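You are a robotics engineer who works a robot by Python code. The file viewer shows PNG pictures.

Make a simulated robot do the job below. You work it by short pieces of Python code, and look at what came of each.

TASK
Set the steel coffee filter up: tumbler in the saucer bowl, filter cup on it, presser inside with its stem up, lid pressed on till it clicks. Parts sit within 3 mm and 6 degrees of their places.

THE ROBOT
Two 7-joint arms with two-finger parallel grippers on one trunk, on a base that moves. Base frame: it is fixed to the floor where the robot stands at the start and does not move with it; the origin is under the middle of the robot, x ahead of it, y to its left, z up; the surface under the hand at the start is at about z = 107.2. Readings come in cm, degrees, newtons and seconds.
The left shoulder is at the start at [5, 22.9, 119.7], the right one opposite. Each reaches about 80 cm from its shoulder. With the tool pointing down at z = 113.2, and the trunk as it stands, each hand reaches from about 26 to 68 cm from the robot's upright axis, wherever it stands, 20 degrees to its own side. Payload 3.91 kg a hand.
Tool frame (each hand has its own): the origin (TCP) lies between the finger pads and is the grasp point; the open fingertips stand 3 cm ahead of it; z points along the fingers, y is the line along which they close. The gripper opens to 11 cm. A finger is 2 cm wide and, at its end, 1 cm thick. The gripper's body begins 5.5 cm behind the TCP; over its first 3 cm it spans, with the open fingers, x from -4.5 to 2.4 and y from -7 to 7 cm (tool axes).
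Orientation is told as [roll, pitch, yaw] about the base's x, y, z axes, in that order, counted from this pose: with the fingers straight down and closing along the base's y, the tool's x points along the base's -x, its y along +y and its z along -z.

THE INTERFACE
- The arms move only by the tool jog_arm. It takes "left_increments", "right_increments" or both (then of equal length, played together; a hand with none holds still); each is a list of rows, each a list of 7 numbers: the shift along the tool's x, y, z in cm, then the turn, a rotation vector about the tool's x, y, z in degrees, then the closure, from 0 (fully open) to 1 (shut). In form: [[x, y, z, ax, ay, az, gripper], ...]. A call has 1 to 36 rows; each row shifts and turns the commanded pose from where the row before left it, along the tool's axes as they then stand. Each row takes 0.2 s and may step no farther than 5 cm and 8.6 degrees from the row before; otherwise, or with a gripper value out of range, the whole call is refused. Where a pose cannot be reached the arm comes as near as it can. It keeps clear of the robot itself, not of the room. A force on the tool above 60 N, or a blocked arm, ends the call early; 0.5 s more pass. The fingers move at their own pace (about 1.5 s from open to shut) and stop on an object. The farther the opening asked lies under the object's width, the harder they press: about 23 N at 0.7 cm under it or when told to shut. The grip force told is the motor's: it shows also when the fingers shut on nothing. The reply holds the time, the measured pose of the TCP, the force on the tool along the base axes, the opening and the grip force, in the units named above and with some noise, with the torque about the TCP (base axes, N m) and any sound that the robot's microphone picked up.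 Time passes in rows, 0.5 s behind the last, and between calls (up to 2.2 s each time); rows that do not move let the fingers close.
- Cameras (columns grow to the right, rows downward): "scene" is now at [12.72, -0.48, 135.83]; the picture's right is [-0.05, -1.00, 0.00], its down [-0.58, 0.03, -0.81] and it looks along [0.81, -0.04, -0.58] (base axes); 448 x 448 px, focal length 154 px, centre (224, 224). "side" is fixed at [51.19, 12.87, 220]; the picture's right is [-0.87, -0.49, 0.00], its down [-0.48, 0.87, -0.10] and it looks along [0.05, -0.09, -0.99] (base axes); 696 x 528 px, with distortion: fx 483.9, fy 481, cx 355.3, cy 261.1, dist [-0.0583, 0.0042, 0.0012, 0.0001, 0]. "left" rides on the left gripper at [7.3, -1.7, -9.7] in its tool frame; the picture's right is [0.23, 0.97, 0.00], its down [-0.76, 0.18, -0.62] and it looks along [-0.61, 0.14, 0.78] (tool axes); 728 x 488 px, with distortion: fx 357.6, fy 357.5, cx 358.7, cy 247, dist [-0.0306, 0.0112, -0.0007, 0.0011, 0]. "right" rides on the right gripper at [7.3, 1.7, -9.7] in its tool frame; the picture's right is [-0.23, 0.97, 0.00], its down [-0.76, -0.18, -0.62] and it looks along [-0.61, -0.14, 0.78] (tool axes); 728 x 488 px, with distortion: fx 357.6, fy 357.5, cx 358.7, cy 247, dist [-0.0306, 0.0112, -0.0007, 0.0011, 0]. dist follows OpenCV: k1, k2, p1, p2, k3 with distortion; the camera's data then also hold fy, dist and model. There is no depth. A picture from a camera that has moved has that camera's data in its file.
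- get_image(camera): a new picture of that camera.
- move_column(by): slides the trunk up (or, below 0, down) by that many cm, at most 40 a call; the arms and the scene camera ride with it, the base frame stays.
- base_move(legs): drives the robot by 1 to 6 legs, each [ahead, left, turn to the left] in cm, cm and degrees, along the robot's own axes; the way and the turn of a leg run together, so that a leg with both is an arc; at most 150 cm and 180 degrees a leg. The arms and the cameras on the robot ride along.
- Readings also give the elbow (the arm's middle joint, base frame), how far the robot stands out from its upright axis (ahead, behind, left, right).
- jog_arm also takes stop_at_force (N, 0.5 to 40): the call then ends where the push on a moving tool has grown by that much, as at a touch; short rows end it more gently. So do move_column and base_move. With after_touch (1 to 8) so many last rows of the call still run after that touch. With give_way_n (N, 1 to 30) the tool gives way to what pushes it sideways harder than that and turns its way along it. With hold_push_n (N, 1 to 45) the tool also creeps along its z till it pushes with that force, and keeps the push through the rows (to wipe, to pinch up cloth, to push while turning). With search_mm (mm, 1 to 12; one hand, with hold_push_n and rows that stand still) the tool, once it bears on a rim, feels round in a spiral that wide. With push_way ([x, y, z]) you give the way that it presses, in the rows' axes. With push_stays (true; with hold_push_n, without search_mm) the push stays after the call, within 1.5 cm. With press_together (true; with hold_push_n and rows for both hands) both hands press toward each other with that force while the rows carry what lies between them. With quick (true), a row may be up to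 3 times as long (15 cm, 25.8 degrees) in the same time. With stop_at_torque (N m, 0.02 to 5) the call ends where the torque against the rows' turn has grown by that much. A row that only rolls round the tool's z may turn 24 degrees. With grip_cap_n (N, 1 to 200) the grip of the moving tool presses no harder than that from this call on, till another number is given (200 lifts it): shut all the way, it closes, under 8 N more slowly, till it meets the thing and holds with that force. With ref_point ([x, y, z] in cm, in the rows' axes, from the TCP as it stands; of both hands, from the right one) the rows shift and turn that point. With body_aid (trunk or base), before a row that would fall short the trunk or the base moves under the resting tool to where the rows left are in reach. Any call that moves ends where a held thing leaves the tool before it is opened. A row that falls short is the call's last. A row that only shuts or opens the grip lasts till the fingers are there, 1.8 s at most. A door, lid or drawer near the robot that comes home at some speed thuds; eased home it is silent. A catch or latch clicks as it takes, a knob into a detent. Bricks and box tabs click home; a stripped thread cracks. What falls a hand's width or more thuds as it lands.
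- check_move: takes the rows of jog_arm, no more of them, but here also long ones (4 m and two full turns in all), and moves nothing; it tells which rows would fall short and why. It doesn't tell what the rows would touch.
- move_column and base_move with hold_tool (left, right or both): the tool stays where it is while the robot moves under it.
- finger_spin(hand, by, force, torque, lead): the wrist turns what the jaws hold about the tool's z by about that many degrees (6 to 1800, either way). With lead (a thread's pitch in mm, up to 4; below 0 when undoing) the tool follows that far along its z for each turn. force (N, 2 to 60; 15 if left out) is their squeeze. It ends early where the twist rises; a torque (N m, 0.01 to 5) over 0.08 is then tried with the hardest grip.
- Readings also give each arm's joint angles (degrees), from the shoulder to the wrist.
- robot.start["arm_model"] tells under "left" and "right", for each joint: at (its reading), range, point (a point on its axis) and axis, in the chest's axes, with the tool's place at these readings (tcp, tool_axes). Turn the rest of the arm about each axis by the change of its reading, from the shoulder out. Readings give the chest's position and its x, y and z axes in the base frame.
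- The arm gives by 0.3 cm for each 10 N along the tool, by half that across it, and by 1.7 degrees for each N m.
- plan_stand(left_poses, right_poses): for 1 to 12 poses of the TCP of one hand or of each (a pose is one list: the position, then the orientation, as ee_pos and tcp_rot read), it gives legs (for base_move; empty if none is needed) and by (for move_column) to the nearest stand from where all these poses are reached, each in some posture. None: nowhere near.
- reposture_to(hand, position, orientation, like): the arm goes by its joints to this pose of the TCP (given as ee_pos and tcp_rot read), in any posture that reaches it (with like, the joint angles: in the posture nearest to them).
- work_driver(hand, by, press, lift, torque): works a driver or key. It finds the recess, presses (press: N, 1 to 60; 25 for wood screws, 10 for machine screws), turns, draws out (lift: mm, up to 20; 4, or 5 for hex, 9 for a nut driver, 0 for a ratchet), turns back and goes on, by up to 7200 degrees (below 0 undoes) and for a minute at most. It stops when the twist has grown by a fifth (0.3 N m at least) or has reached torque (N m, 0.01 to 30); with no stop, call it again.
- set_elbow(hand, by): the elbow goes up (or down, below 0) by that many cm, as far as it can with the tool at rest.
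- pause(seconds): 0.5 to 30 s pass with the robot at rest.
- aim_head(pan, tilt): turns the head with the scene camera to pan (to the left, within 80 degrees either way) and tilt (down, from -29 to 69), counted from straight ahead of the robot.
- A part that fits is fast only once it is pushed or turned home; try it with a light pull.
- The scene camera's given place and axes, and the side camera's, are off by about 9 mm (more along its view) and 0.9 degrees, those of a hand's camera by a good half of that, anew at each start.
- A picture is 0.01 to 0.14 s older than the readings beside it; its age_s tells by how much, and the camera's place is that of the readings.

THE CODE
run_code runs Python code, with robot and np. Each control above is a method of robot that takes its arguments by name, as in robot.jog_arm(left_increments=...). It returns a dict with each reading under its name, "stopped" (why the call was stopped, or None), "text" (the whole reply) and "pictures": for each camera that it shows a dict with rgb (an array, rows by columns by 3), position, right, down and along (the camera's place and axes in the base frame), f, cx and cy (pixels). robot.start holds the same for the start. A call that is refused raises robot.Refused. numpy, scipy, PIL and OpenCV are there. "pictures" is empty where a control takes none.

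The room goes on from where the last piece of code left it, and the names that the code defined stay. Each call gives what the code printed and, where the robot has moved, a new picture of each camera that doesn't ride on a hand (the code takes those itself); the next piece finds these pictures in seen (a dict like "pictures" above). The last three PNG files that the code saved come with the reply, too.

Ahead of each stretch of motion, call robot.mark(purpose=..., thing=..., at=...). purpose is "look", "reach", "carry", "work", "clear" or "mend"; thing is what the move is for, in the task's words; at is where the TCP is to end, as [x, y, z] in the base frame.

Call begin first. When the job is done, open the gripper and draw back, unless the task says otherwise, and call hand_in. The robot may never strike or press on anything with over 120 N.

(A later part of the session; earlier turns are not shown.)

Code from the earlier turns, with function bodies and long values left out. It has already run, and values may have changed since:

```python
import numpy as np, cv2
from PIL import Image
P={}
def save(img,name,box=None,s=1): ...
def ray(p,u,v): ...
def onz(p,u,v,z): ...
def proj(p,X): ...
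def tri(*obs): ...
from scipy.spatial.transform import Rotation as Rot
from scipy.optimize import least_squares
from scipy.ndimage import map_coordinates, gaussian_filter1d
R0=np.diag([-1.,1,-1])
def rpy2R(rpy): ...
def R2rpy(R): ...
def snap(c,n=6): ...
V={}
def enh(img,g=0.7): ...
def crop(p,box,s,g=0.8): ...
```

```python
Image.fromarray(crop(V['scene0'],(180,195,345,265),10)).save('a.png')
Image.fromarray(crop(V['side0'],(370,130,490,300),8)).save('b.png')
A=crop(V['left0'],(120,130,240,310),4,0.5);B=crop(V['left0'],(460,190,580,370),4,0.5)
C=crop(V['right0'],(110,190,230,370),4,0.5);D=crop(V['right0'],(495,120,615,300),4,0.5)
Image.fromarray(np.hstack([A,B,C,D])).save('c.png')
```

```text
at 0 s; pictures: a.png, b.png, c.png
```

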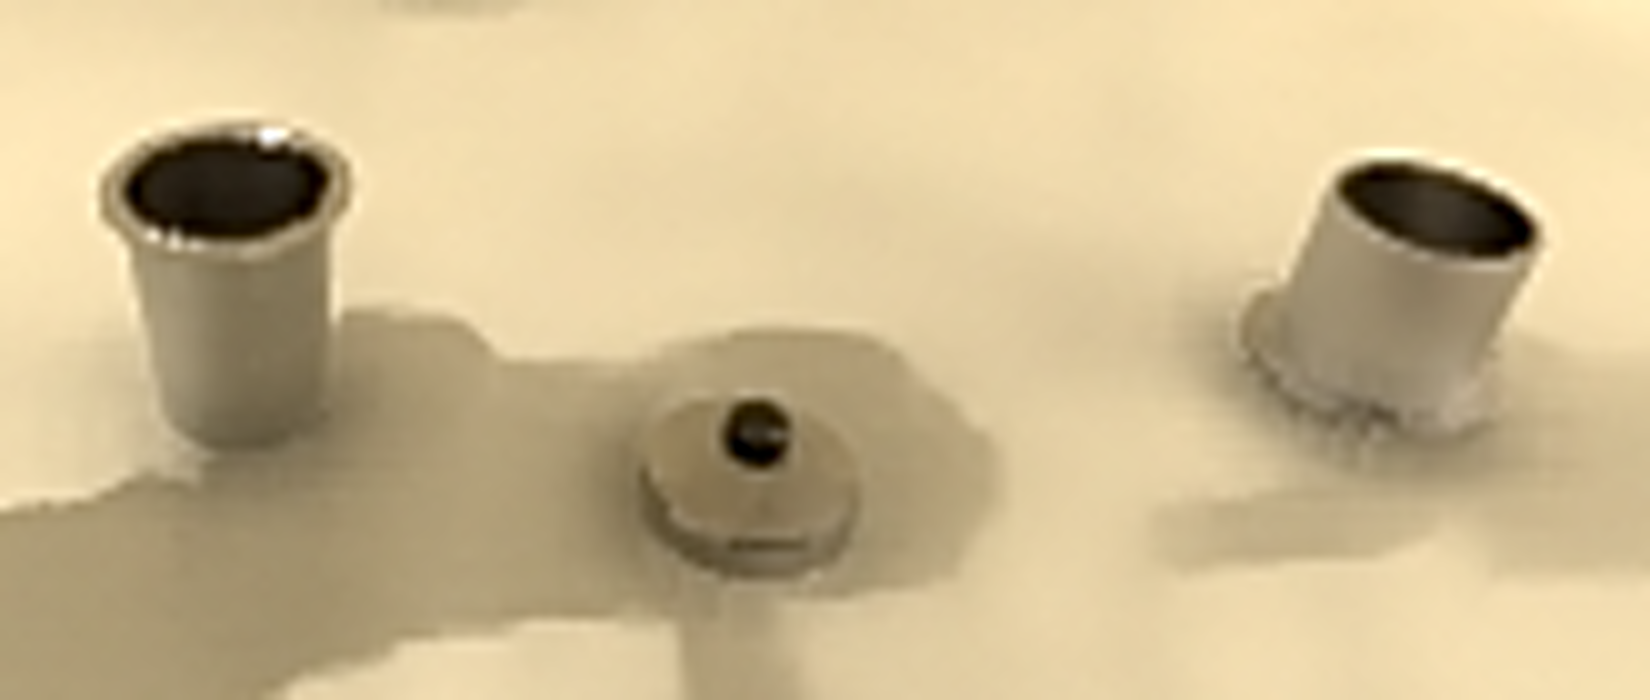

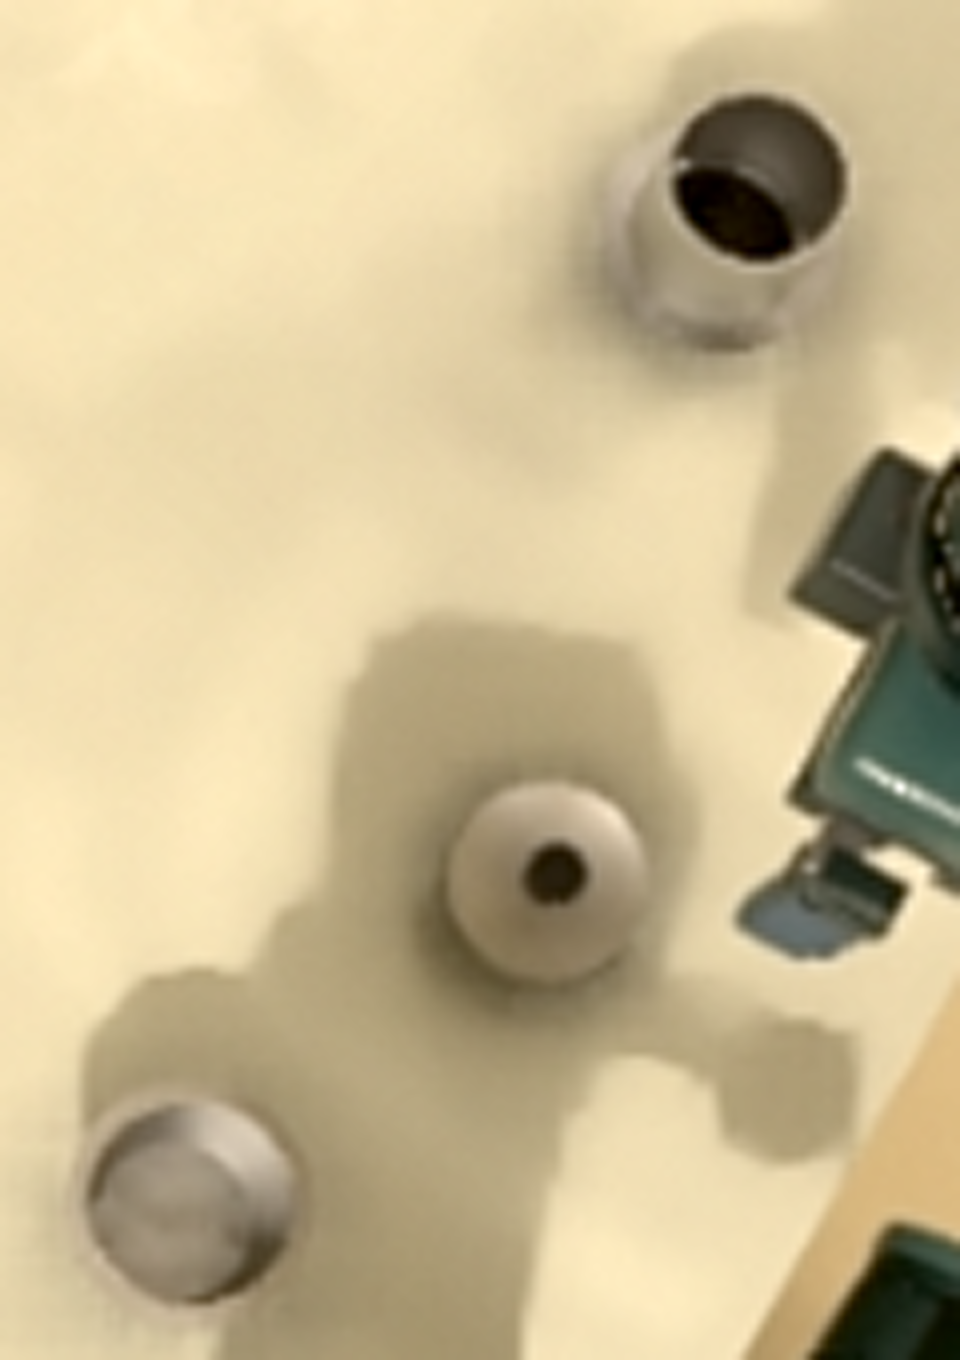

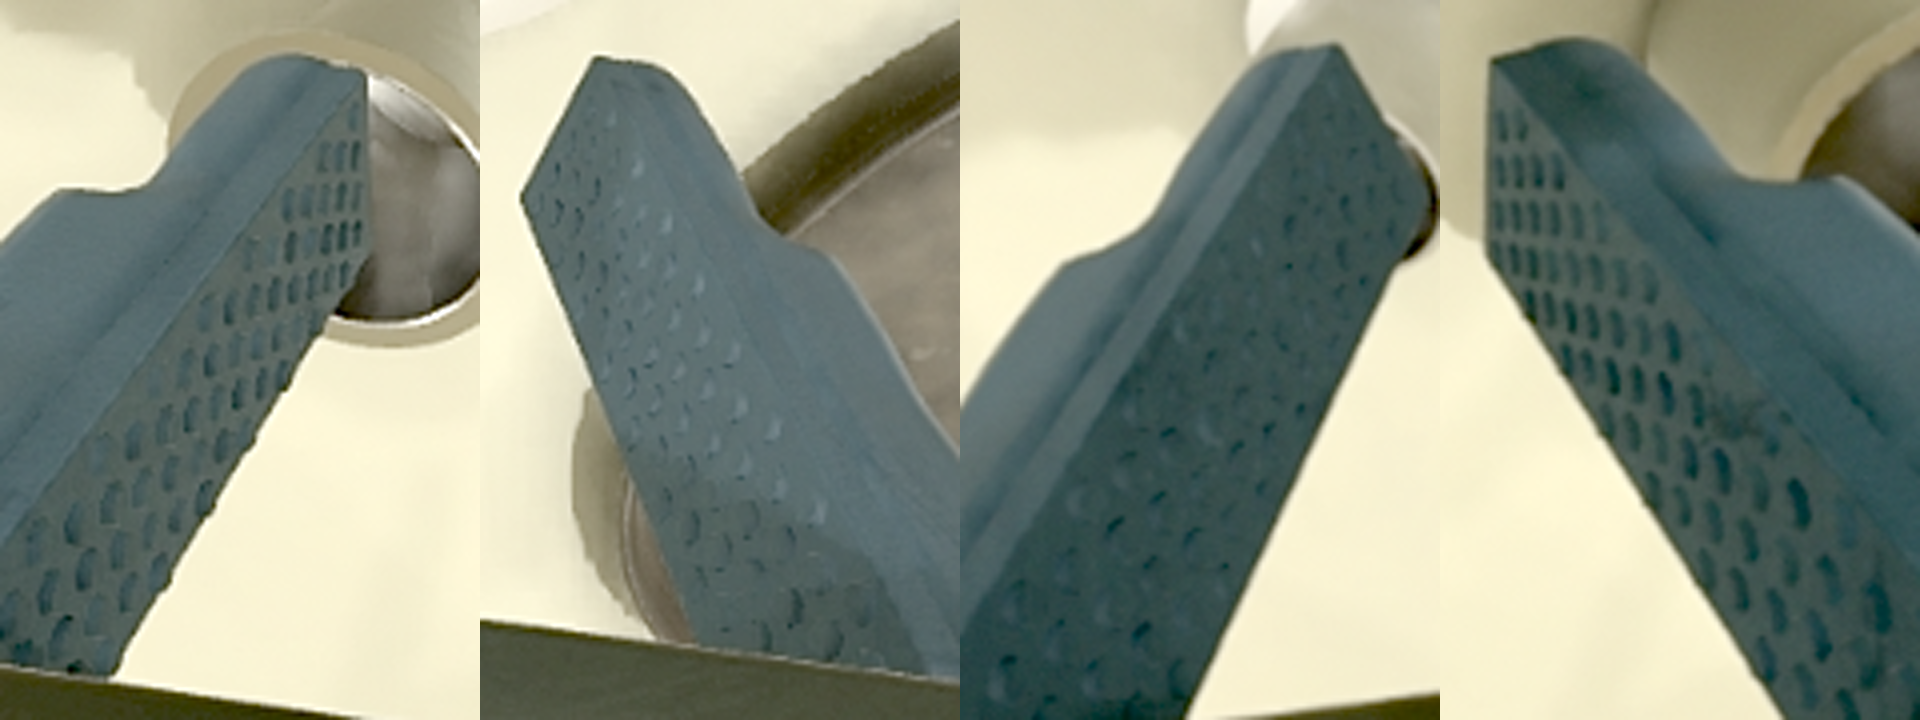

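```python
PAR={}; PRI={}; OBS=[]; PTS=[]
def par(n,v,s=None):
    PAR[n]=float(v)
    if s: PRI[n]=(float(v),s)
for c,(st,sr) in dict(left=(.3,.3),right=(.3,.3),scene=(.6,.55),side=(.7,.55)).items():
    for i in range(3): par(f'{c}_t{i}',0,st); par(f'{c}_r{i}',0,sr)
def toolview(h):
    s=1 if h=='left' else -1
    a=np.array([-0.6077,s*0.1415,0.7815]);a/=np.linalg.norm(a)
    r=np.array([s*1.7,7.3,0]);r/=np.linalg.norm(r)
    p={k:V[h+'0'][k] for k in('f','fy','cx','cy','dist','cam')}
    p.update(position=np.array([7.3,-s*1.7,-9.7]),right=r,along=a,down=np.cross(a,r)); return p
V['leftT']=toolview('left');V['rightT']=toolview('right')
def addview(n,st=.03,sr=.05):
    for i in range(3): par(f'{n}_vt{i}',0,np.broadcast_to(st,3)[i]); par(f'{n}_vr{i}',0,np.broadcast_to(sr,3)[i])
addview('left0');addview('right0')
def cam(n,Q=None):
    Q=Q or PAR; p=V[n] if isinstance(n,str) else n; c=p['cam']
    M=np.stack([p['right'],p['down'],p['along']],1)
    pos=p['position']+M@np.array([Q[f'{c}_t{i}'] for i in range(3)])
    M=M@Rot.from_rotvec(np.radians([Q[f'{c}_r{i}'] for i in range(3)])).as_matrix()
    if isinstance(n,str) and f'{n}_vt0' in Q:
        pos=pos+np.array([Q[f'{n}_vt{i}'] for i in range(3)])
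        M=Rot.from_rotvec(np.radians([Q[f'{n}_vr{i}'] for i in range(3)])).as_matrix()@M
    q=dict(p); q.update(position=pos,right=M[:,0],down=M[:,1],along=M[:,2],M=M); return q
def und(p,uv):
    K=np.array([[p['f'],0,p['cx']],[0,p.get('fy',p['f']),p['cy']],[0,0,1]])
    return cv2.undistortPointsIter(np.array(uv,float).reshape(-1,1,2),K,np.array(p.get('dist',np.zeros(5)),float),None,None,(3,50,1e-9))[:,0] if hasattr(cv2,'undistortPointsIter') else cv2.undistortPoints(np.array(uv,float).reshape(-1,1,2),K,np.array(p.get('dist',np.zeros(5)),float))[:,0]
def cp(pts,x0,y0,s): return (np.array(pts,float)+.5)/s-.5+[x0,y0]
def obs(view,circ,uv,sig=.5): OBS.append(dict(view=view,circ=circ,uv=np.array(uv),xy=und(V[view],uv),sig=sig))
def val(e,Q): return Q[e] if isinstance(e,str) else (e(Q) if callable(e) else e)
def cres(q,xy,c):
    def F(xy):
        d=np.c_[xy,np.ones(len(xy))]@q['M'].T
        X=q['position']+d*((c[2]-q['position'][2])/d[:,2:3])
        return np.hypot(X[:,0]-c[0],X[:,1]-c[1])-c[3]
    e=0.1/q['f'];f=F(xy)
    g=np.hypot(F(xy+[e,0])-f,F(xy+[0,e])-f)*10
    return f/g
EXTRA=[]
def resid(Q):
    cs={}; out=[]
    for o in OBS:
        if o['view'] not in cs: cs[o['view']]=cam(o['view'],Q)
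        out.append(cres(cs[o['view']],o['xy'],[val(e,Q) for e in o['circ']])/o['sig'])
    for v,X,uv,sig in PTS:
        if v not in cs: cs[v]=cam(v,Q)
        out.append((proj(cs[v],np.array([val(e,Q) for e in X]))[0]-uv)/sig)
    for f in EXTRA: out.append(np.atleast_1d(f(Q)))
    out.append(np.array([(Q[n]-m)/s for n,(m,s) in PRI.items()]))
    return np.concatenate(out)
SD={}
def solve(show=None,free=None):
    names=free or list(PAR)
    def fn(x):
        Q=dict(PAR);Q.update(zip(names,x));return resid(Q)
    s=least_squares(fn,[PAR[n] for n in names],loss='soft_l1',f_scale=2.,max_nfev=40)
    PAR.update(zip(names,s.x)); sd=np.sqrt(np.diag(np.linalg.pinv(s.jac.T@s.jac))); SD.update(zip(names,sd))
    print('cost',round(s.cost,1),len(s.fun))
    print(', '.join(f'{n}={PAR[n]:.2f}±{SD[n]:.2f}' for n in names if '_v' not in n and (show is None or any(n.startswith(k) for k in show))))
def rms():
    for o in OBS:
        r=cres(cam(o['view']),o['xy'],[val(e,PAR) for e in o['circ']]); print(o['view'],o['circ'][-1],round(r.mean(),2),round(r.std(),2),end=' | ')
par('tab',107.2,.15)
for n,v in dict(Bx=41.6,By=21.5,Bz=110.7,Bro=5.6,Bri=4.6,Brf=4.1,Tx=47.2,Ty=3.1,Tz=115,Tro=3.3,Tri=2.7,Trb=2.2,Lx=42.2,Ly=-10.8,Lz=108.3,Lr=2.8,Kz=110.5,Kr=.85,Cx=47,Cy=-30.3,Cz=113,Cri=2.4,Crf=3.3).items(): par(n,v,3)
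par('Czf',107.8,.3); par('fw',1,.1); par('fz',3,.05); par('fy',0,.05)
BO=('Bx','By','Bz','Bro');BI=('Bx','By','Bz','Bri');BF=('Bx','By',lambda Q:Q['tab']+.25,'Brf')
TO=('Tx','Ty','Tz','Tro');TI=('Tx','Ty','Tz','Tri');TB=('Tx','Ty','tab','Trb')
LT=('Lx','Ly','Lz','Lr');LB=('Lx','Ly','tab','Lr');KT=('Lx','Ly','Kz','Kr')
CI=('Cx','Cy','Cz','Cri');CF=('Cx','Cy','Czf','Crf')
f=lambda p:cp(p,0,0,5)
obs('left0',LT,f([(22,170),(40,100),(200,68),(305,130),(405,238),(452,330),(445,415),(390,462),(330,472),(240,450),(140,390),(60,290)]),.8)
obs('left0',LB,f([(200,40),(300,80),(400,160),(470,255),(497,340),(480,405)]),.8)
obs('left0',KT,f([(120,229),(98,262),(110,305),(150,345),(200,361)]),.8)
obs('left0',TO,f([(812,820),(840,750),(900,703),(975,687),(1060,700),(1140,742),(1210,815),(1250,890),(1259,950),(1240,1020),(1180,1070),(1110,1085),(1020,1072)]))
obs('left0',TI,f([(1140,790),(1196,853),(1220,930),(1198,1003),(1140,1049),(1080,1054),(1020,1043)]),.8)
obs('left0',TB,f([(1100,588),(1160,585),(1230,620),(1285,685),(1295,740)]),1)
f=lambda p:cp(p,360,60,7)
obs('left0',BO,f([(198,620),(225,460),(320,300),(480,160),(720,98),(900,135),(1050,255),(1125,470),(1090,660),(980,820),(800,945),(600,988),(400,945),(250,815)]))
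obs('left0',BI,f([(420,310),(550,225),(710,188),(860,220),(980,320),(1040,500),(1000,660),(900,790),(750,885),(600,915),(430,875),(320,775),(275,620)]))
obs('left0',BF,f([(280,585),(330,680),(430,755),(550,785),(680,755),(800,680),(890,565),(932,410),(900,285)]),.8)
f=lambda p:cp(p,160,50,3)
obs('right0',LT,f([(648,185),(680,108),(760,68),(835,100),(863,170),(830,255),(745,291),(675,260)]),.8)
obs('right0',KT,f([(727,208),(738,232),(759,241),(783,231),(794,206)]),.8)
obs('right0',TO,f([(1258,335),(1290,270),(1370,215),(1455,194),(1520,212),(1548,270),(1520,350),(1450,415)]),.7)
obs('right0',TI,f([(1280,335),(1320,280),(1380,240),(1445,226),(1500,245),(1518,290),(1490,355),(1420,412)]),.8)
obs('right0',TB,f([(1162,250),(1185,185),(1240,148),(1290,142)]),1)
obs('right0',CF,f([(66,440),(90,390),(150,366),(220,385),(275,440),(287,480),(270,525)]),.8)
f=lambda p:cp(p,180,195,10)
obs('scene0',TI,f([(122,195),(160,152),(230,137),(300,150),(331,183),(295,222),(225,238),(160,228)]))
obs('scene0',TB,f([(180,428),(240,452),(305,432)]),.7)
obs('scene0',CI,f([(1336,187),(1390,160),(1470,178),(1537,232),(1490,258),(1400,238)]))
obs('scene0',CF,f([(1240,325),(1280,392),(1360,432),(1440,438),(1495,400)]),.7)
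obs('scene0',LB,f([(660,535),(710,570),(760,579),(820,563)]),.6)
obs('scene0',KT,f([(724,422),(758,398),(792,422)]),.6)
obs('scene0',BO,cp([(97,585),(150,518),(270,480),(345,515),(300,585),(175,630)],80,130,5),.6)
f=lambda p:cp(p,370,130,8)
obs('side0',CI,f([(672,178),(700,115),(760,94),(822,118),(847,180),(820,238),(758,262),(697,237)]),.4)
obs('side0',LT,f([(447,880),(478,810),(548,780),(620,810),(648,880),(620,952),(548,982),(476,952)]),.4)
obs('side0',KT,f([(524,872),(556,842),(587,872)]),.5)
obs('side0',TI,f([(88,1203),(118,1130),(190,1101),(294,1203),(265,1274),(192,1305),(118,1275)]),.4)
obs('side0',BO,cp([(98,1237),(135,1150),(222,1113),(305,1147),(222,1361),(135,1324)],330,120,5),.4)
def tip(h,sx,sy,gap,uv,sig=.8): PTS.append((h+'T',(lambda Q:sx*Q['fw'],lambda Q:sy*(gap/2+Q['fy']),'fz'),np.array(uv),sig))
tip('left',1,-1,11,cp([(367,70)],120,130,4)[0]);tip('left',-1,-1,11,cp([(369,258)],120,130,4)[0])
tip('left',1,1,11,cp([(597-480,55)],460,190,4)[0]);tip('left',-1,1,11,cp([(520-480,198)],460,190,4)[0])
tip('right',1,-1,11,cp([(1337-960,42)],110,190,4)[0]);tip('right',-1,-1,11,cp([(1427-960,198)],110,190,4)[0],1.5)
tip('right',1,1,11,cp([(1490-1440,60)],495,120,4)[0]);tip('right',-1,1,11,cp([(1485-1440,254)],495,120,4)[0])
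solve();rms()
```

```text
cost 75.9 271
left_t0=0.27±0.05, left_r0=0.10±0.19, left_t1=-0.03±0.06, left_r1=-0.07±0.17, left_t2=0.11±0.11, left_r2=0.53±0.12, right_t0=0.21±0.05, right_r0=-0.05±0.21, right_t1=-0.03±0.06, right_r1=0.09±0.19, right_t2=1.39±0.10, right_r2=0.08±0.11, scene_t0=0.48±0.24, scene_r0=0.04±0.40, scene_t1=-0.17±0.29, scene_r1=0.55±0.27, scene_t2=-0.88±0.16, scene_r2=-0.77±0.19, side_t0=-0.26±0.53, side_r0=0.48±0.26, side_t1=0.21±0.51, side_r1=-0.05±0.28, side_t2=0.14±0.34, side_r2=-0.24±0.18, tab=107.18±0.12, Bx=42.03±0.10, By=21.55±0.09, Bz=110.93±0.15, Bro=5.41±0.03, Bri=4.44±0.03, Brf=4.22±0.04, Tx=47.67±0.09, Ty=2.82±0.05, Tz=114.57±0.11, Tro=3.40±0.02, Tri=2.74±0.02, Trb=2.41±0.05, Lx=42.93±0.09, Ly=-11.25±0.06, Lz=108.35±0.13, Lr=2.97±0.02, Kz=109.97±0.14, Kr=0.90±0.03, Cx=47.66±0.13, Cy=-31.15±0.14, Cz=113.41±0.19, Cri=2.52±0.03, Crf=3.57±0.04, Czf=107.95±0.17, fw=0.96±0.02, fz=2.99±0.05, fy=0.04±0.04
left0 Lr -0.27 0.89 | left0 Lr 0.1 0.95 | left0 Kr 0.16 0.53 | left0 Tro -0.01 0.61 | left0 Tri 0.26 0.42 | left0 Trb -0.08 0.71 | left0 Bro 0.07 0.66 | left0 Bri -0.07 0.48 | left0 Brf 0.0 0.29 | right0 Lr 0.3 0.53 | right0 Kr -0.24 0.36 | right0 Tro -0.11 0.88 | right0 Tri -0.42 0.48 | right0 Trb 0.18 0.51 | right0 Crf -0.01 0.42 | scene0 Tri -0.2 0.22 | scene0 Trb -0.25 0.37 | scene0 Cri 0.03 0.09 | scene0 Crf 0.16 0.33 | scene0 Lr -0.03 0.2 | scene0 Kr 0.08 0.16 | scene0 Bro 0.08 0.27 | side0 Cri -0.01 0.17 | side0 Lr -0.01 0.16 | side0 Kr -0.0 0.24 | side0 Tri 0.25 0.19 | side0 Bro 0.06 0.19 |
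at 0 s; pictures: none, as the robot has not moved
```

```python
for c,s in dict(left=.7,right=.7,scene=1.2,side=1.2).items(): PRI[f'{c}_t2']=(0,s)
solve(show=['tab','B','T','L','K','C','right_t'])
sc,sd_=cam('scene0'),cam('side0')
print('cam box',tri((sd_,540,235),(sc,362,48)))
print('stool foot',onz(sc,98,403,0),onz(sd_,380+218/3,80+1097/3,0))
print('stool seat edge',[onz(sc,42,415,z) for z in (60,75)],[onz(sd_,380+160/3,80+1155/3,z) for z in (60,75)])
print('table legs',onz(sc,80,380,0),onz(sc,393,372,0))
print('toe',onz(sd_,380+255/3,80+690/3,3),'knee',[onz(sd_,380+352/3,80+670/3,z) for z in(40,50,60)],[onz(sd_,380+240/3,80+885/3,z) for z in(40,50,60)])
print('chest front',[onz(sd_,380+422/3,80+778/3,z) for z in(110,115,120,125)])
print('presser top',tri((sd_,*cp([(210,197)],180,110,7)[0]),(sc,*cp([(410,295)],195,145,14)[0])))
print('presser base',onz(sd_,*cp([(258,252)],180,110,7)[0],107.4))
print('jug base',onz(sd_,*cp([(805,587)],180,110,7)[0],107.4))
for z in (120,122,124): print(z,[np.round(onz(sd_,*q,z),1) for q in cp([(733,467),(540,467),(870,275),(570,750)],180,110,7)])
print('jug rim glint',tri((sd_,*cp([(661,629)],180,110,7)[0]),(sc,*cp([(203,231)],195,145,14)[0])))
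for x in (72,78,82,86,90,94,96):
    print(x,robot.plan_stand(right_poses=[[x,-22,114,0,0,0]])['text'].replace('\n',' '))
```

```text
cost 70.6 271
right_t0=0.21±0.05, right_t1=-0.04±0.06, right_t2=1.43±0.11, tab=107.16±0.12, Bx=42.04±0.10, By=21.54±0.09, Bz=110.90±0.15, Bro=5.41±0.03, Bri=4.44±0.03, Brf=4.21±0.04, Tx=47.68±0.09, Ty=2.82±0.05, Tz=114.54±0.11, Tro=3.39±0.02, Tri=2.74±0.02, Trb=2.42±0.05, Lx=42.94±0.09, Ly=-11.25±0.06, Lz=108.32±0.13, Lr=2.97±0.02, Kz=109.94±0.14, Kr=0.90±0.03, Cx=47.67±0.13, Cy=-31.14±0.15, Cz=113.40±0.19, Cri=2.52±0.03, Crf=3.57±0.04, Czf=107.93±0.17
cam box (array([ 30.82364103, -13.27494679, 141.01880871]), [array([ 1. , -0.4]), array([-2.8,  1.6])])
stool foot [27.56557325 68.50573318  0.        ] [-14.91495758  43.36720281   0.        ]
stool seat edge [array([19.07241806, 53.57689562, 60.        ]), array([17.70278959, 42.88146767, 75.        ])] [array([ 5.70509947, 43.50903922, 60.        ]), array([ 9.99018697, 40.66152774, 75.        ])]
table legs [37.76250945 85.30329875  0.        ] [  32.25373647 -115.46246428    0.        ]
toe [  9.34227806 -12.06204788   3.        ] knee [array([  7.09905718, -15.84274773,  40.        ]), array([  9.56040123, -14.22817618,  50.        ]), array([ 12.02174528, -12.61360463,  60.        ])] [array([ 6.88656546, 14.19510594, 40.        ]), array([ 9.3597303 , 14.13868919, 50.        ]), array([11.83289514, 14.08227244, 60.        ])]
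chest front [array([1.58862093e+01, 9.60046455e-02, 1.10000000e+02]), array([ 17.5014558 ,   0.69207008, 115.        ]), array([ 19.11670229,   1.28813551, 120.        ]), array([ 20.73194879,   1.88420094, 125.        ])]
presser top (array([100.59176528,  -5.62091109, 112.73018014]), [array([-0.2,  0.3]), array([ 0.1, -0. ])])
presser base [100.5269541   -5.74139113 107.4       ]
jug base [ 77.91600046  -4.62168072 107.4       ]
120 [array([ 78.7,  -4.8, 120. ]), array([ 83.9,  -2. , 120. ]), array([ 78.1, -12.1, 120. ]), array([ 78.6,   5.2, 120. ])]
122 [array([ 78.2,  -4.4, 122. ]), array([ 83.2,  -1.6, 122. ]), array([ 77.6, -11.6, 122. ]), array([ 78. ,   5.3, 122. ])]
124 [array([ 77.6,  -4.1, 124. ]), array([ 82.6,  -1.3, 124. ]), array([ 77.1, -11.1, 124. ]), array([ 77.5,   5.5, 124. ])]
jug rim glint (array([ 77.85044271,   1.17901662, 120.66125699]), [array([-0.9,  2.1]), array([ 1.2, -0.2])])
72 legs: [[7.5, 0.0, 0.0], [0.0, 0.0, 30.0]] by: 0.0
78 legs: [[7.5, -7.5, 0.0], [0.0, 0.0, 60.0]] by: 0.0
82 legs: [[7.5, -7.5, 0.0], [0.0, 0.0, 60.0]] by: 0.0
86 legs: [[7.5, -15.0, 0.0], [0.0, 0.0, 60.0]] by: 0.0
90 legs: None by: None
94 legs: None by: None
96 legs: None by: None
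at 0 s; pictures: scene, side
```

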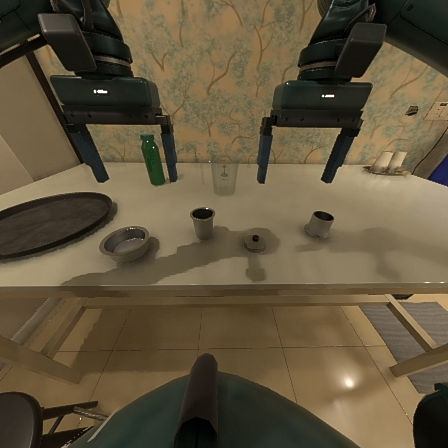

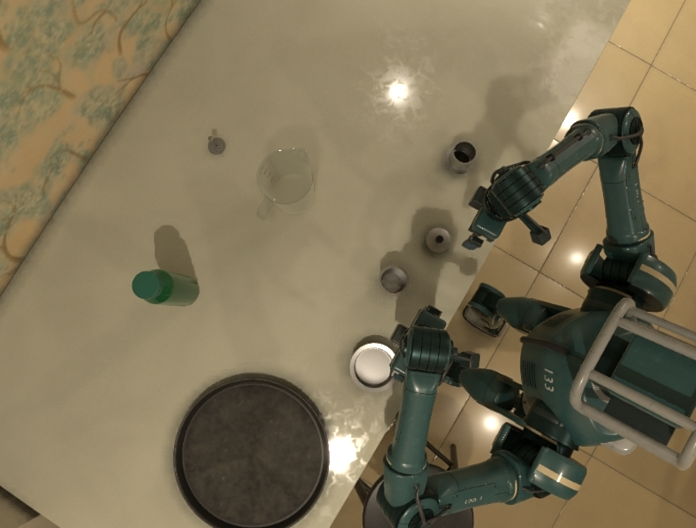

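```python
from scipy.spatial.transform import Slerp
LAST=dict(robot.start); GR=dict(left=0.,right=0.)
def upd(r,show=True):
    LAST.update({k:v for k,v in r.items() if k!='pictures'})
    if show: print(r['text'])
    return r
def pose(h): return np.array(LAST[h+'_ee_pos'],float), rpy2R(LAST[h+'_tcp_rot'])
def g_of(gap): return float(np.clip(1-gap/11.,0,1))
def bez(C,t):
    C=[np.array(c,float) for c in C]
    while len(C)>1: C=[(1-t)*a+t*b for a,b in zip(C[:-1],C[1:])]
    return C[0]
def path(h,ctrl,rpy=None,gap=None,n=None,v=2.6,start=None,ease=True,R=None):
    p0,Ra=start or pose(h); C=[p0]+list(ctrl)
    Rb=R if R is not None else (Ra if rpy is None else rpy2R(rpy))
    T=np.linspace(0,1,300); X=np.array([bez(C,t) for t in T]); S=np.r_[0,np.cumsum(np.linalg.norm(np.diff(X,axis=0),axis=1))]
    ang=np.degrees(Rot.from_matrix(Ra.T@Rb).magnitude())
    if n is None: n=int(max(3,np.ceil(S[-1]/v)+1,np.ceil(ang/5.2)))
    u=np.arange(1,n+1)/n
    if ease: u=(1-np.cos(np.pi*u))/2
    sl=Slerp([0,1],Rot.from_matrix([Ra,Rb])); g1=GR[h] if gap is None else g_of(gap)
    return [(bez(C,np.interp(k*S[-1],S,T) if S[-1]>1e-9 else 1),sl(min(k,1)).as_matrix(),GR[h]+(g1-GR[h])*k) for k in u]
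def rows_of(h,ps,start=None):
    p,R=start or pose(h); out=[]
    for q,Rq,g in ps:
        out.append([float(x) for x in np.r_[R.T@(q-p),np.degrees(Rot.from_matrix(R.T@Rq).as_rotvec()),np.clip(g,0,1)]]); p,R=q,Rq
    return out
def go(left=None,right=None,show=True,**kw):
    a={}
    if left: a['left_increments']=rows_of('left',left)
    if right: a['right_increments']=rows_of('right',right)
    r=robot.jog_arm(**a,**kw)
    if left: GR['left']=left[-1][2]
    if right: GR['right']=right[-1][2]
    return upd(r,show)
def chk(left=None,right=None):
    a={}
    if left: a['left_increments']=rows_of('left',left)
    if right: a['right_increments']=rows_of('right',right)
    r=robot.check_move(**a); print(r['text']); return r
def grip(h,gap,n=1,show=True,**kw):
    g=g_of(gap); r=robot.jog_arm(**{h+'_increments':[[0,0,0,0,0,0,g]]*n},**kw); GR[h]=g; return upd(r,show)
L=path('left',[[47.68,2.82,126],[47.68,2.82,120.5]],[0,0,0],gap=9,n=10)
Rr=path('right',[[47.67,-31.14,126],[47.67,-31.14,119.5]],[0,0,0],gap=8,n=10)
chk(L,Rr)
robot.mark(purpose='reach',thing='tumbler (left hand) and filter cup (right hand)',at=[47.68,2.82,120.5])
go(L,Rr)
V['left1']=snap('left');V['right1']=snap('right')
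save(V['left1']['rgb'],'a.png',s=2);save(V['right1']['rgb'],'b.png',s=2)
```

```text
every row is in reach
time: 2.4
left_ee_pos: [47.6, 2.83, 120.55]
left_tcp_rot: [0.2, -0.3, 0.1]
left_force: [-0.2, 0.5, 0.8]
left_moment: [0.02, -0.01, 0.01]
left_finger_gap: 9.07
left_grasp_force: 0.1
left_joint angles: [119.1, 12.9, -96.4, 74.1, -63.1, 98.1, -118.3]
left_elbow: [32.05, 28.03, 134.6]
right_ee_pos: [47.7, -31.08, 119.24]
right_tcp_rot: [-0.2, 0.2, 0.1]
right_force: [1.0, 0.2, 0.2]
right_moment: [0.01, -0.01, -0.01]
right_finger_gap: 7.97
right_grasp_force: 0.1
right_joint angles: [125.9, 50.8, -108.3, 86.1, 111.4, -101.9, 33.8]
right_elbow: [22.19, -45.7, 131.47]
left joints allow a turn about the tool's z of: [50.0, -310.0]
right joints allow a turn about the tool's z of: [140.0, -210.0]
trunk travel left (down, up): [-41.7, 8.6]
robot x, y, heading: [0.05, 0.05, 0.0]
stands out: [52.5, 29.5, 34.3, 52.6]
chest position: [0.01, 0.1, 119.76]
chest axes: [[1.0, 0.0, 0.0], [0.0, 1.0, 0.0001], [0.0, -0.0001, 1.0]]
head pan, tilt: [-2.8, 35.7]
at 2 s; pictures: scene, side, a.png, b.png
```

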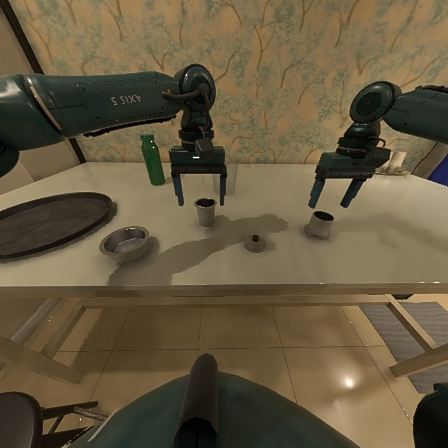

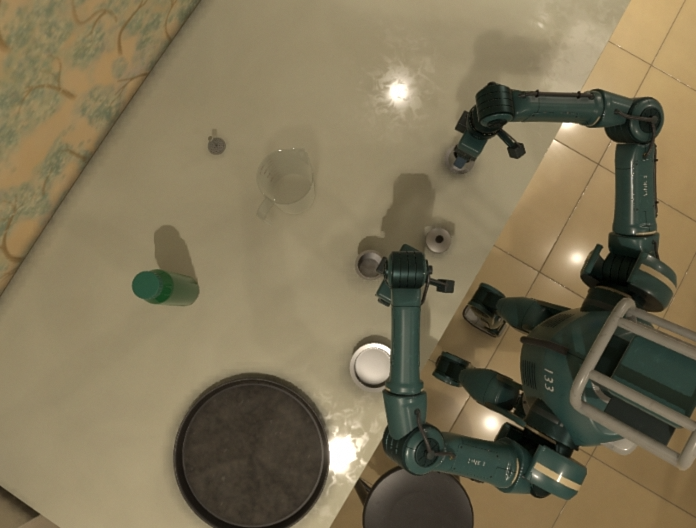

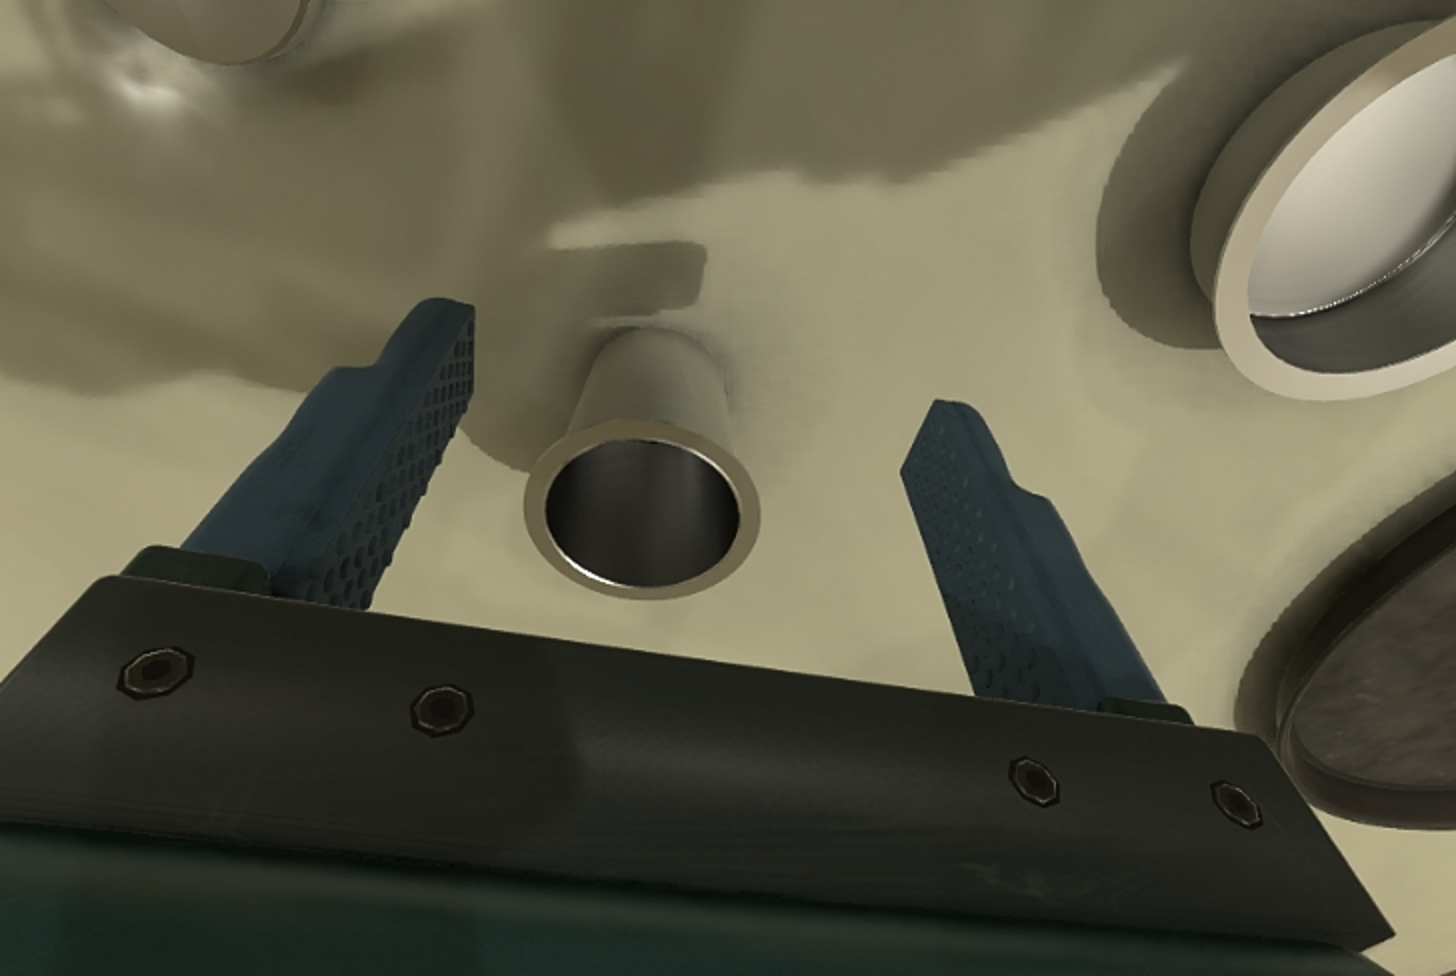

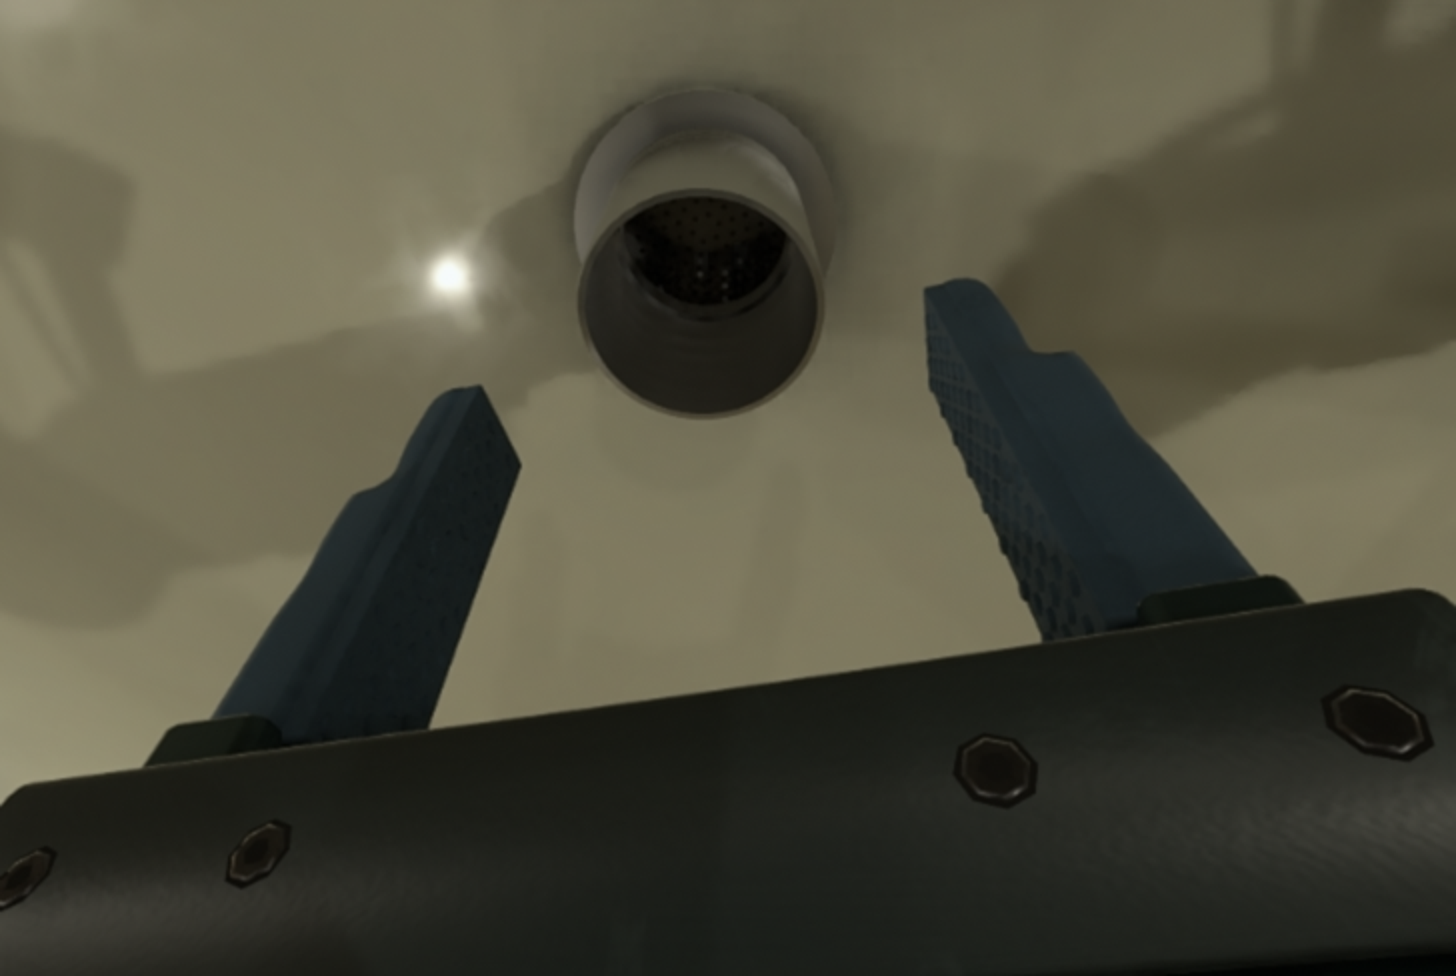

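```python
V['scene1']=snap('scene');V['side1']=snap('side')
addview('left1');addview('right1')
def circ3(c,a): return np.stack([c[0]+c[3]*np.cos(a),c[1]+c[3]*np.sin(a),np.full(len(a),c[2])],1)
def refine(view,uv,circ,w=2.):
    # snap picked points to the strongest edge along the normal of the model circle
    q=cam(view);c=[val(e,PAR) for e in circ];a=np.linspace(0,2*np.pi,720,endpoint=False);C=proj(q,circ3(c,a));img=V[view]['img'];out=[]
    for p in np.array(uv,float):
        i=np.argmin(np.linalg.norm(C-p,axis=1));t=C[(i+1)%720]-C[i-1];t/=np.linalg.norm(t);n=np.array([t[1],-t[0]])
        s=np.arange(-w-2,w+2.01,.1);prof=0
        for k in(-1.5,-.5,.5,1.5):
            pp=p+s[:,None]*n+k*t
            prof=prof+np.stack([map_coordinates(img[:,:,ch],[pp[:,1],pp[:,0]],order=1,mode='nearest') for ch in range(3)],1)/4
        g=np.linalg.norm(gaussian_filter1d(prof,5,axis=0,order=1),axis=1);g[np.abs(s)>w]=0
        j=np.argmax(g); out.append(p+s[j]*n if abs(s[j])<w-.15 else p)
    return np.array(out)
def overlay(view,circs,box,s,name,g=.8):
    q=cam(view);im=crop(V[view],box,s,g).copy();a=np.linspace(0,2*np.pi,72,endpoint=False)
    for c in circs:
        X=c if isinstance(c,np.ndarray) else circ3([val(e,PAR) for e in c],a)
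        for p in (proj(q,X)-box[:2]+.5)*s-.5:
            if np.all(np.abs(p)<1e4): cv2.circle(im,(int(round(p[0])),int(round(p[1]))),1,(255,0,0),-1)
    Image.fromarray(im).save(name)
par('T2x',53.8,3);par('T2y',2.8,3);par('Cro',2.65,1)
TO2=('T2x','T2y','Tz','Tro');TI2=('T2x','T2y','Tz','Tri');TB2=('T2x','T2y','tab','Trb');CO=('Cx','Cy','Cz','Cro')
f=lambda p:cp(p,0,0,2)
def ob(view,c,p,sig=.5,w=1.5): obs(view,c,refine(view,p,c,w),sig)
ob('left1',TO2,f([(524,505),(535,465),(570,435),(640,420),(700,433),(742,465),(761,515),(748,557),(710,587),(648,600),(590,589),(545,557)]))
ob('left1',TI2,f([(545,510),(556,476),(590,449),(740,514),(728,550),(695,577),(650,587)]),.7)
ob('left1',BO,f([(1214,310),(1222,250),(1255,185),(1310,120),(1380,62),(1230,362),(1270,391),(1330,401),(1400,390),(1445,372)]))
ob('left1',BI,f([(1256,342),(1285,366),(1335,374),(1390,364),(1440,342),(1370,110),(1430,67)]))
obs('left1',BF,f([(1270,317),(1320,312),(1380,283),(1440,230)]),.8)
ob('left1',LT,f([(130,17),(180,52),(230,64)]),.8)
ob('right1',CO,f([(579,300),(592,356),(635,400),(702,419),(770,400),(812,356),(824,305)]),.5,1.)
ob('right1',CI,f([(640,213),(670,200),(703,196),(740,202),(772,218)]),.5,1.)
ob('right1',CF,f([(574,215),(586,165),(620,120),(660,96),(705,88),(750,97),(792,124)]),.6)
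tip('left',1,-1,9.03,f([(474,305)])[0]);tip('left',-1,-1,9.03,f([(474,397)])[0]);tip('left',1,1,9.03,f([(937,398)])[0]);tip('left',-1,1,9.03,f([(900,471)])[0])
tip('right',1,-1,8,f([(482,384)])[0]);tip('right',-1,-1,8,f([(522,465)])[0]);tip('right',1,1,8,f([(923,288)])[0]);tip('right',-1,1,8,f([(928,385)])[0])
solve();rms()
overlay('left1',[TO2,TI2,TB2,BO,BI,BF,LT],(0,0,728,330),2.5,'a.png')
overlay('right1',[CO,CI,CF,('Cx','Cy',108,'Cri'),('Cx','Cy',107.4,2.3)],(260,30,440,220),6,'b.png',.5)
Image.fromarray(np.clip(128+2*(V['side1']['img']-V['side0']['img']),0,255).astype(np.uint8)).resize((1392,1056)).save('c.png')
```

```text
cost 122.5 364
left_t0=0.20±0.04, left_r0=-0.04±0.14, left_t1=-0.07±0.05, left_r1=0.14±0.12, left_t2=0.09±0.10, left_r2=0.63±0.09, right_t0=0.22±0.04, right_r0=-0.03±0.16, right_t1=-0.02±0.05, right_r1=0.07±0.12, right_t2=1.32±0.10, right_r2=0.13±0.09, scene_t0=0.39±0.23, scene_r0=0.05±0.40, scene_t1=-0.12±0.29, scene_r1=0.60±0.26, scene_t2=-0.92±0.14, scene_r2=-0.64±0.14, side_t0=-0.08±0.52, side_r0=0.52±0.26, side_t1=0.32±0.51, side_r1=-0.19±0.27, side_t2=-0.04±0.24, side_r2=-0.13±0.12, tab=107.08±0.11, Bx=42.10±0.07, By=21.67±0.07, Bz=110.87±0.11, Bro=5.42±0.02, Bri=4.47±0.02, Brf=4.25±0.03, Tx=47.69±0.07, Ty=2.88±0.04, Tz=114.56±0.11, Tro=3.39±0.01, Tri=2.76±0.01, Trb=2.39±0.04, Lx=42.97±0.07, Ly=-11.20±0.04, Lz=108.19±0.12, Lr=2.98±0.02, Kz=109.84±0.13, Kr=0.90±0.03, Cx=47.64±0.07, Cy=-31.18±0.04, Cz=113.27±0.13, Cri=2.53±0.02, Crf=3.60±0.03, Czf=107.97±0.14, fw=0.97±0.01, fz=2.99±0.05, fy=0.06±0.04, T2x=53.78±0.08, T2y=2.24±0.04, Cro=2.69±0.02
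left0 Lr -0.33 0.96 | left0 Lr 0.23 0.99 | left0 Kr 0.14 0.44 | left0 Tro -0.0 0.64 | left0 Tri 0.08 0.41 | left0 Trb -0.09 0.57 | left0 Bro 0.29 0.63 | left0 Bri -0.17 0.5 | left0 Brf 0.04 0.3 | right0 Lr 0.46 0.52 | right0 Kr -0.21 0.47 | right0 Tro 0.01 0.87 | right0 Tri -0.52 0.5 | right0 Trb 0.19 0.47 | right0 Crf -0.22 0.38 | scene0 Tri -0.22 0.19 | scene0 Trb -0.29 0.35 | scene0 Cri 0.02 0.14 | scene0 Crf 0.3 0.54 | scene0 Lr 0.02 0.2 | scene0 Kr 0.11 0.14 | scene0 Bro 0.1 0.24 | side0 Cri -0.04 0.17 | side0 Lr -0.01 0.17 | side0 Kr -0.02 0.17 | side0 Tri 0.21 0.2 | side0 Bro 0.05 0.2 | left1 Tro -0.04 0.3 | left1 Tri 0.2 0.17 | left1 Bro -0.13 0.29 | left1 Bri 0.15 1.97 | left1 Brf -0.02 0.7 | left1 Lr -0.34 0.5 | right1 Cro -0.0 0.2 | right1 Cri 0.03 0.26 | right1 Crf 0.07 0.46 |
at 2 s; pictures: a.png, b.png, c.png
```

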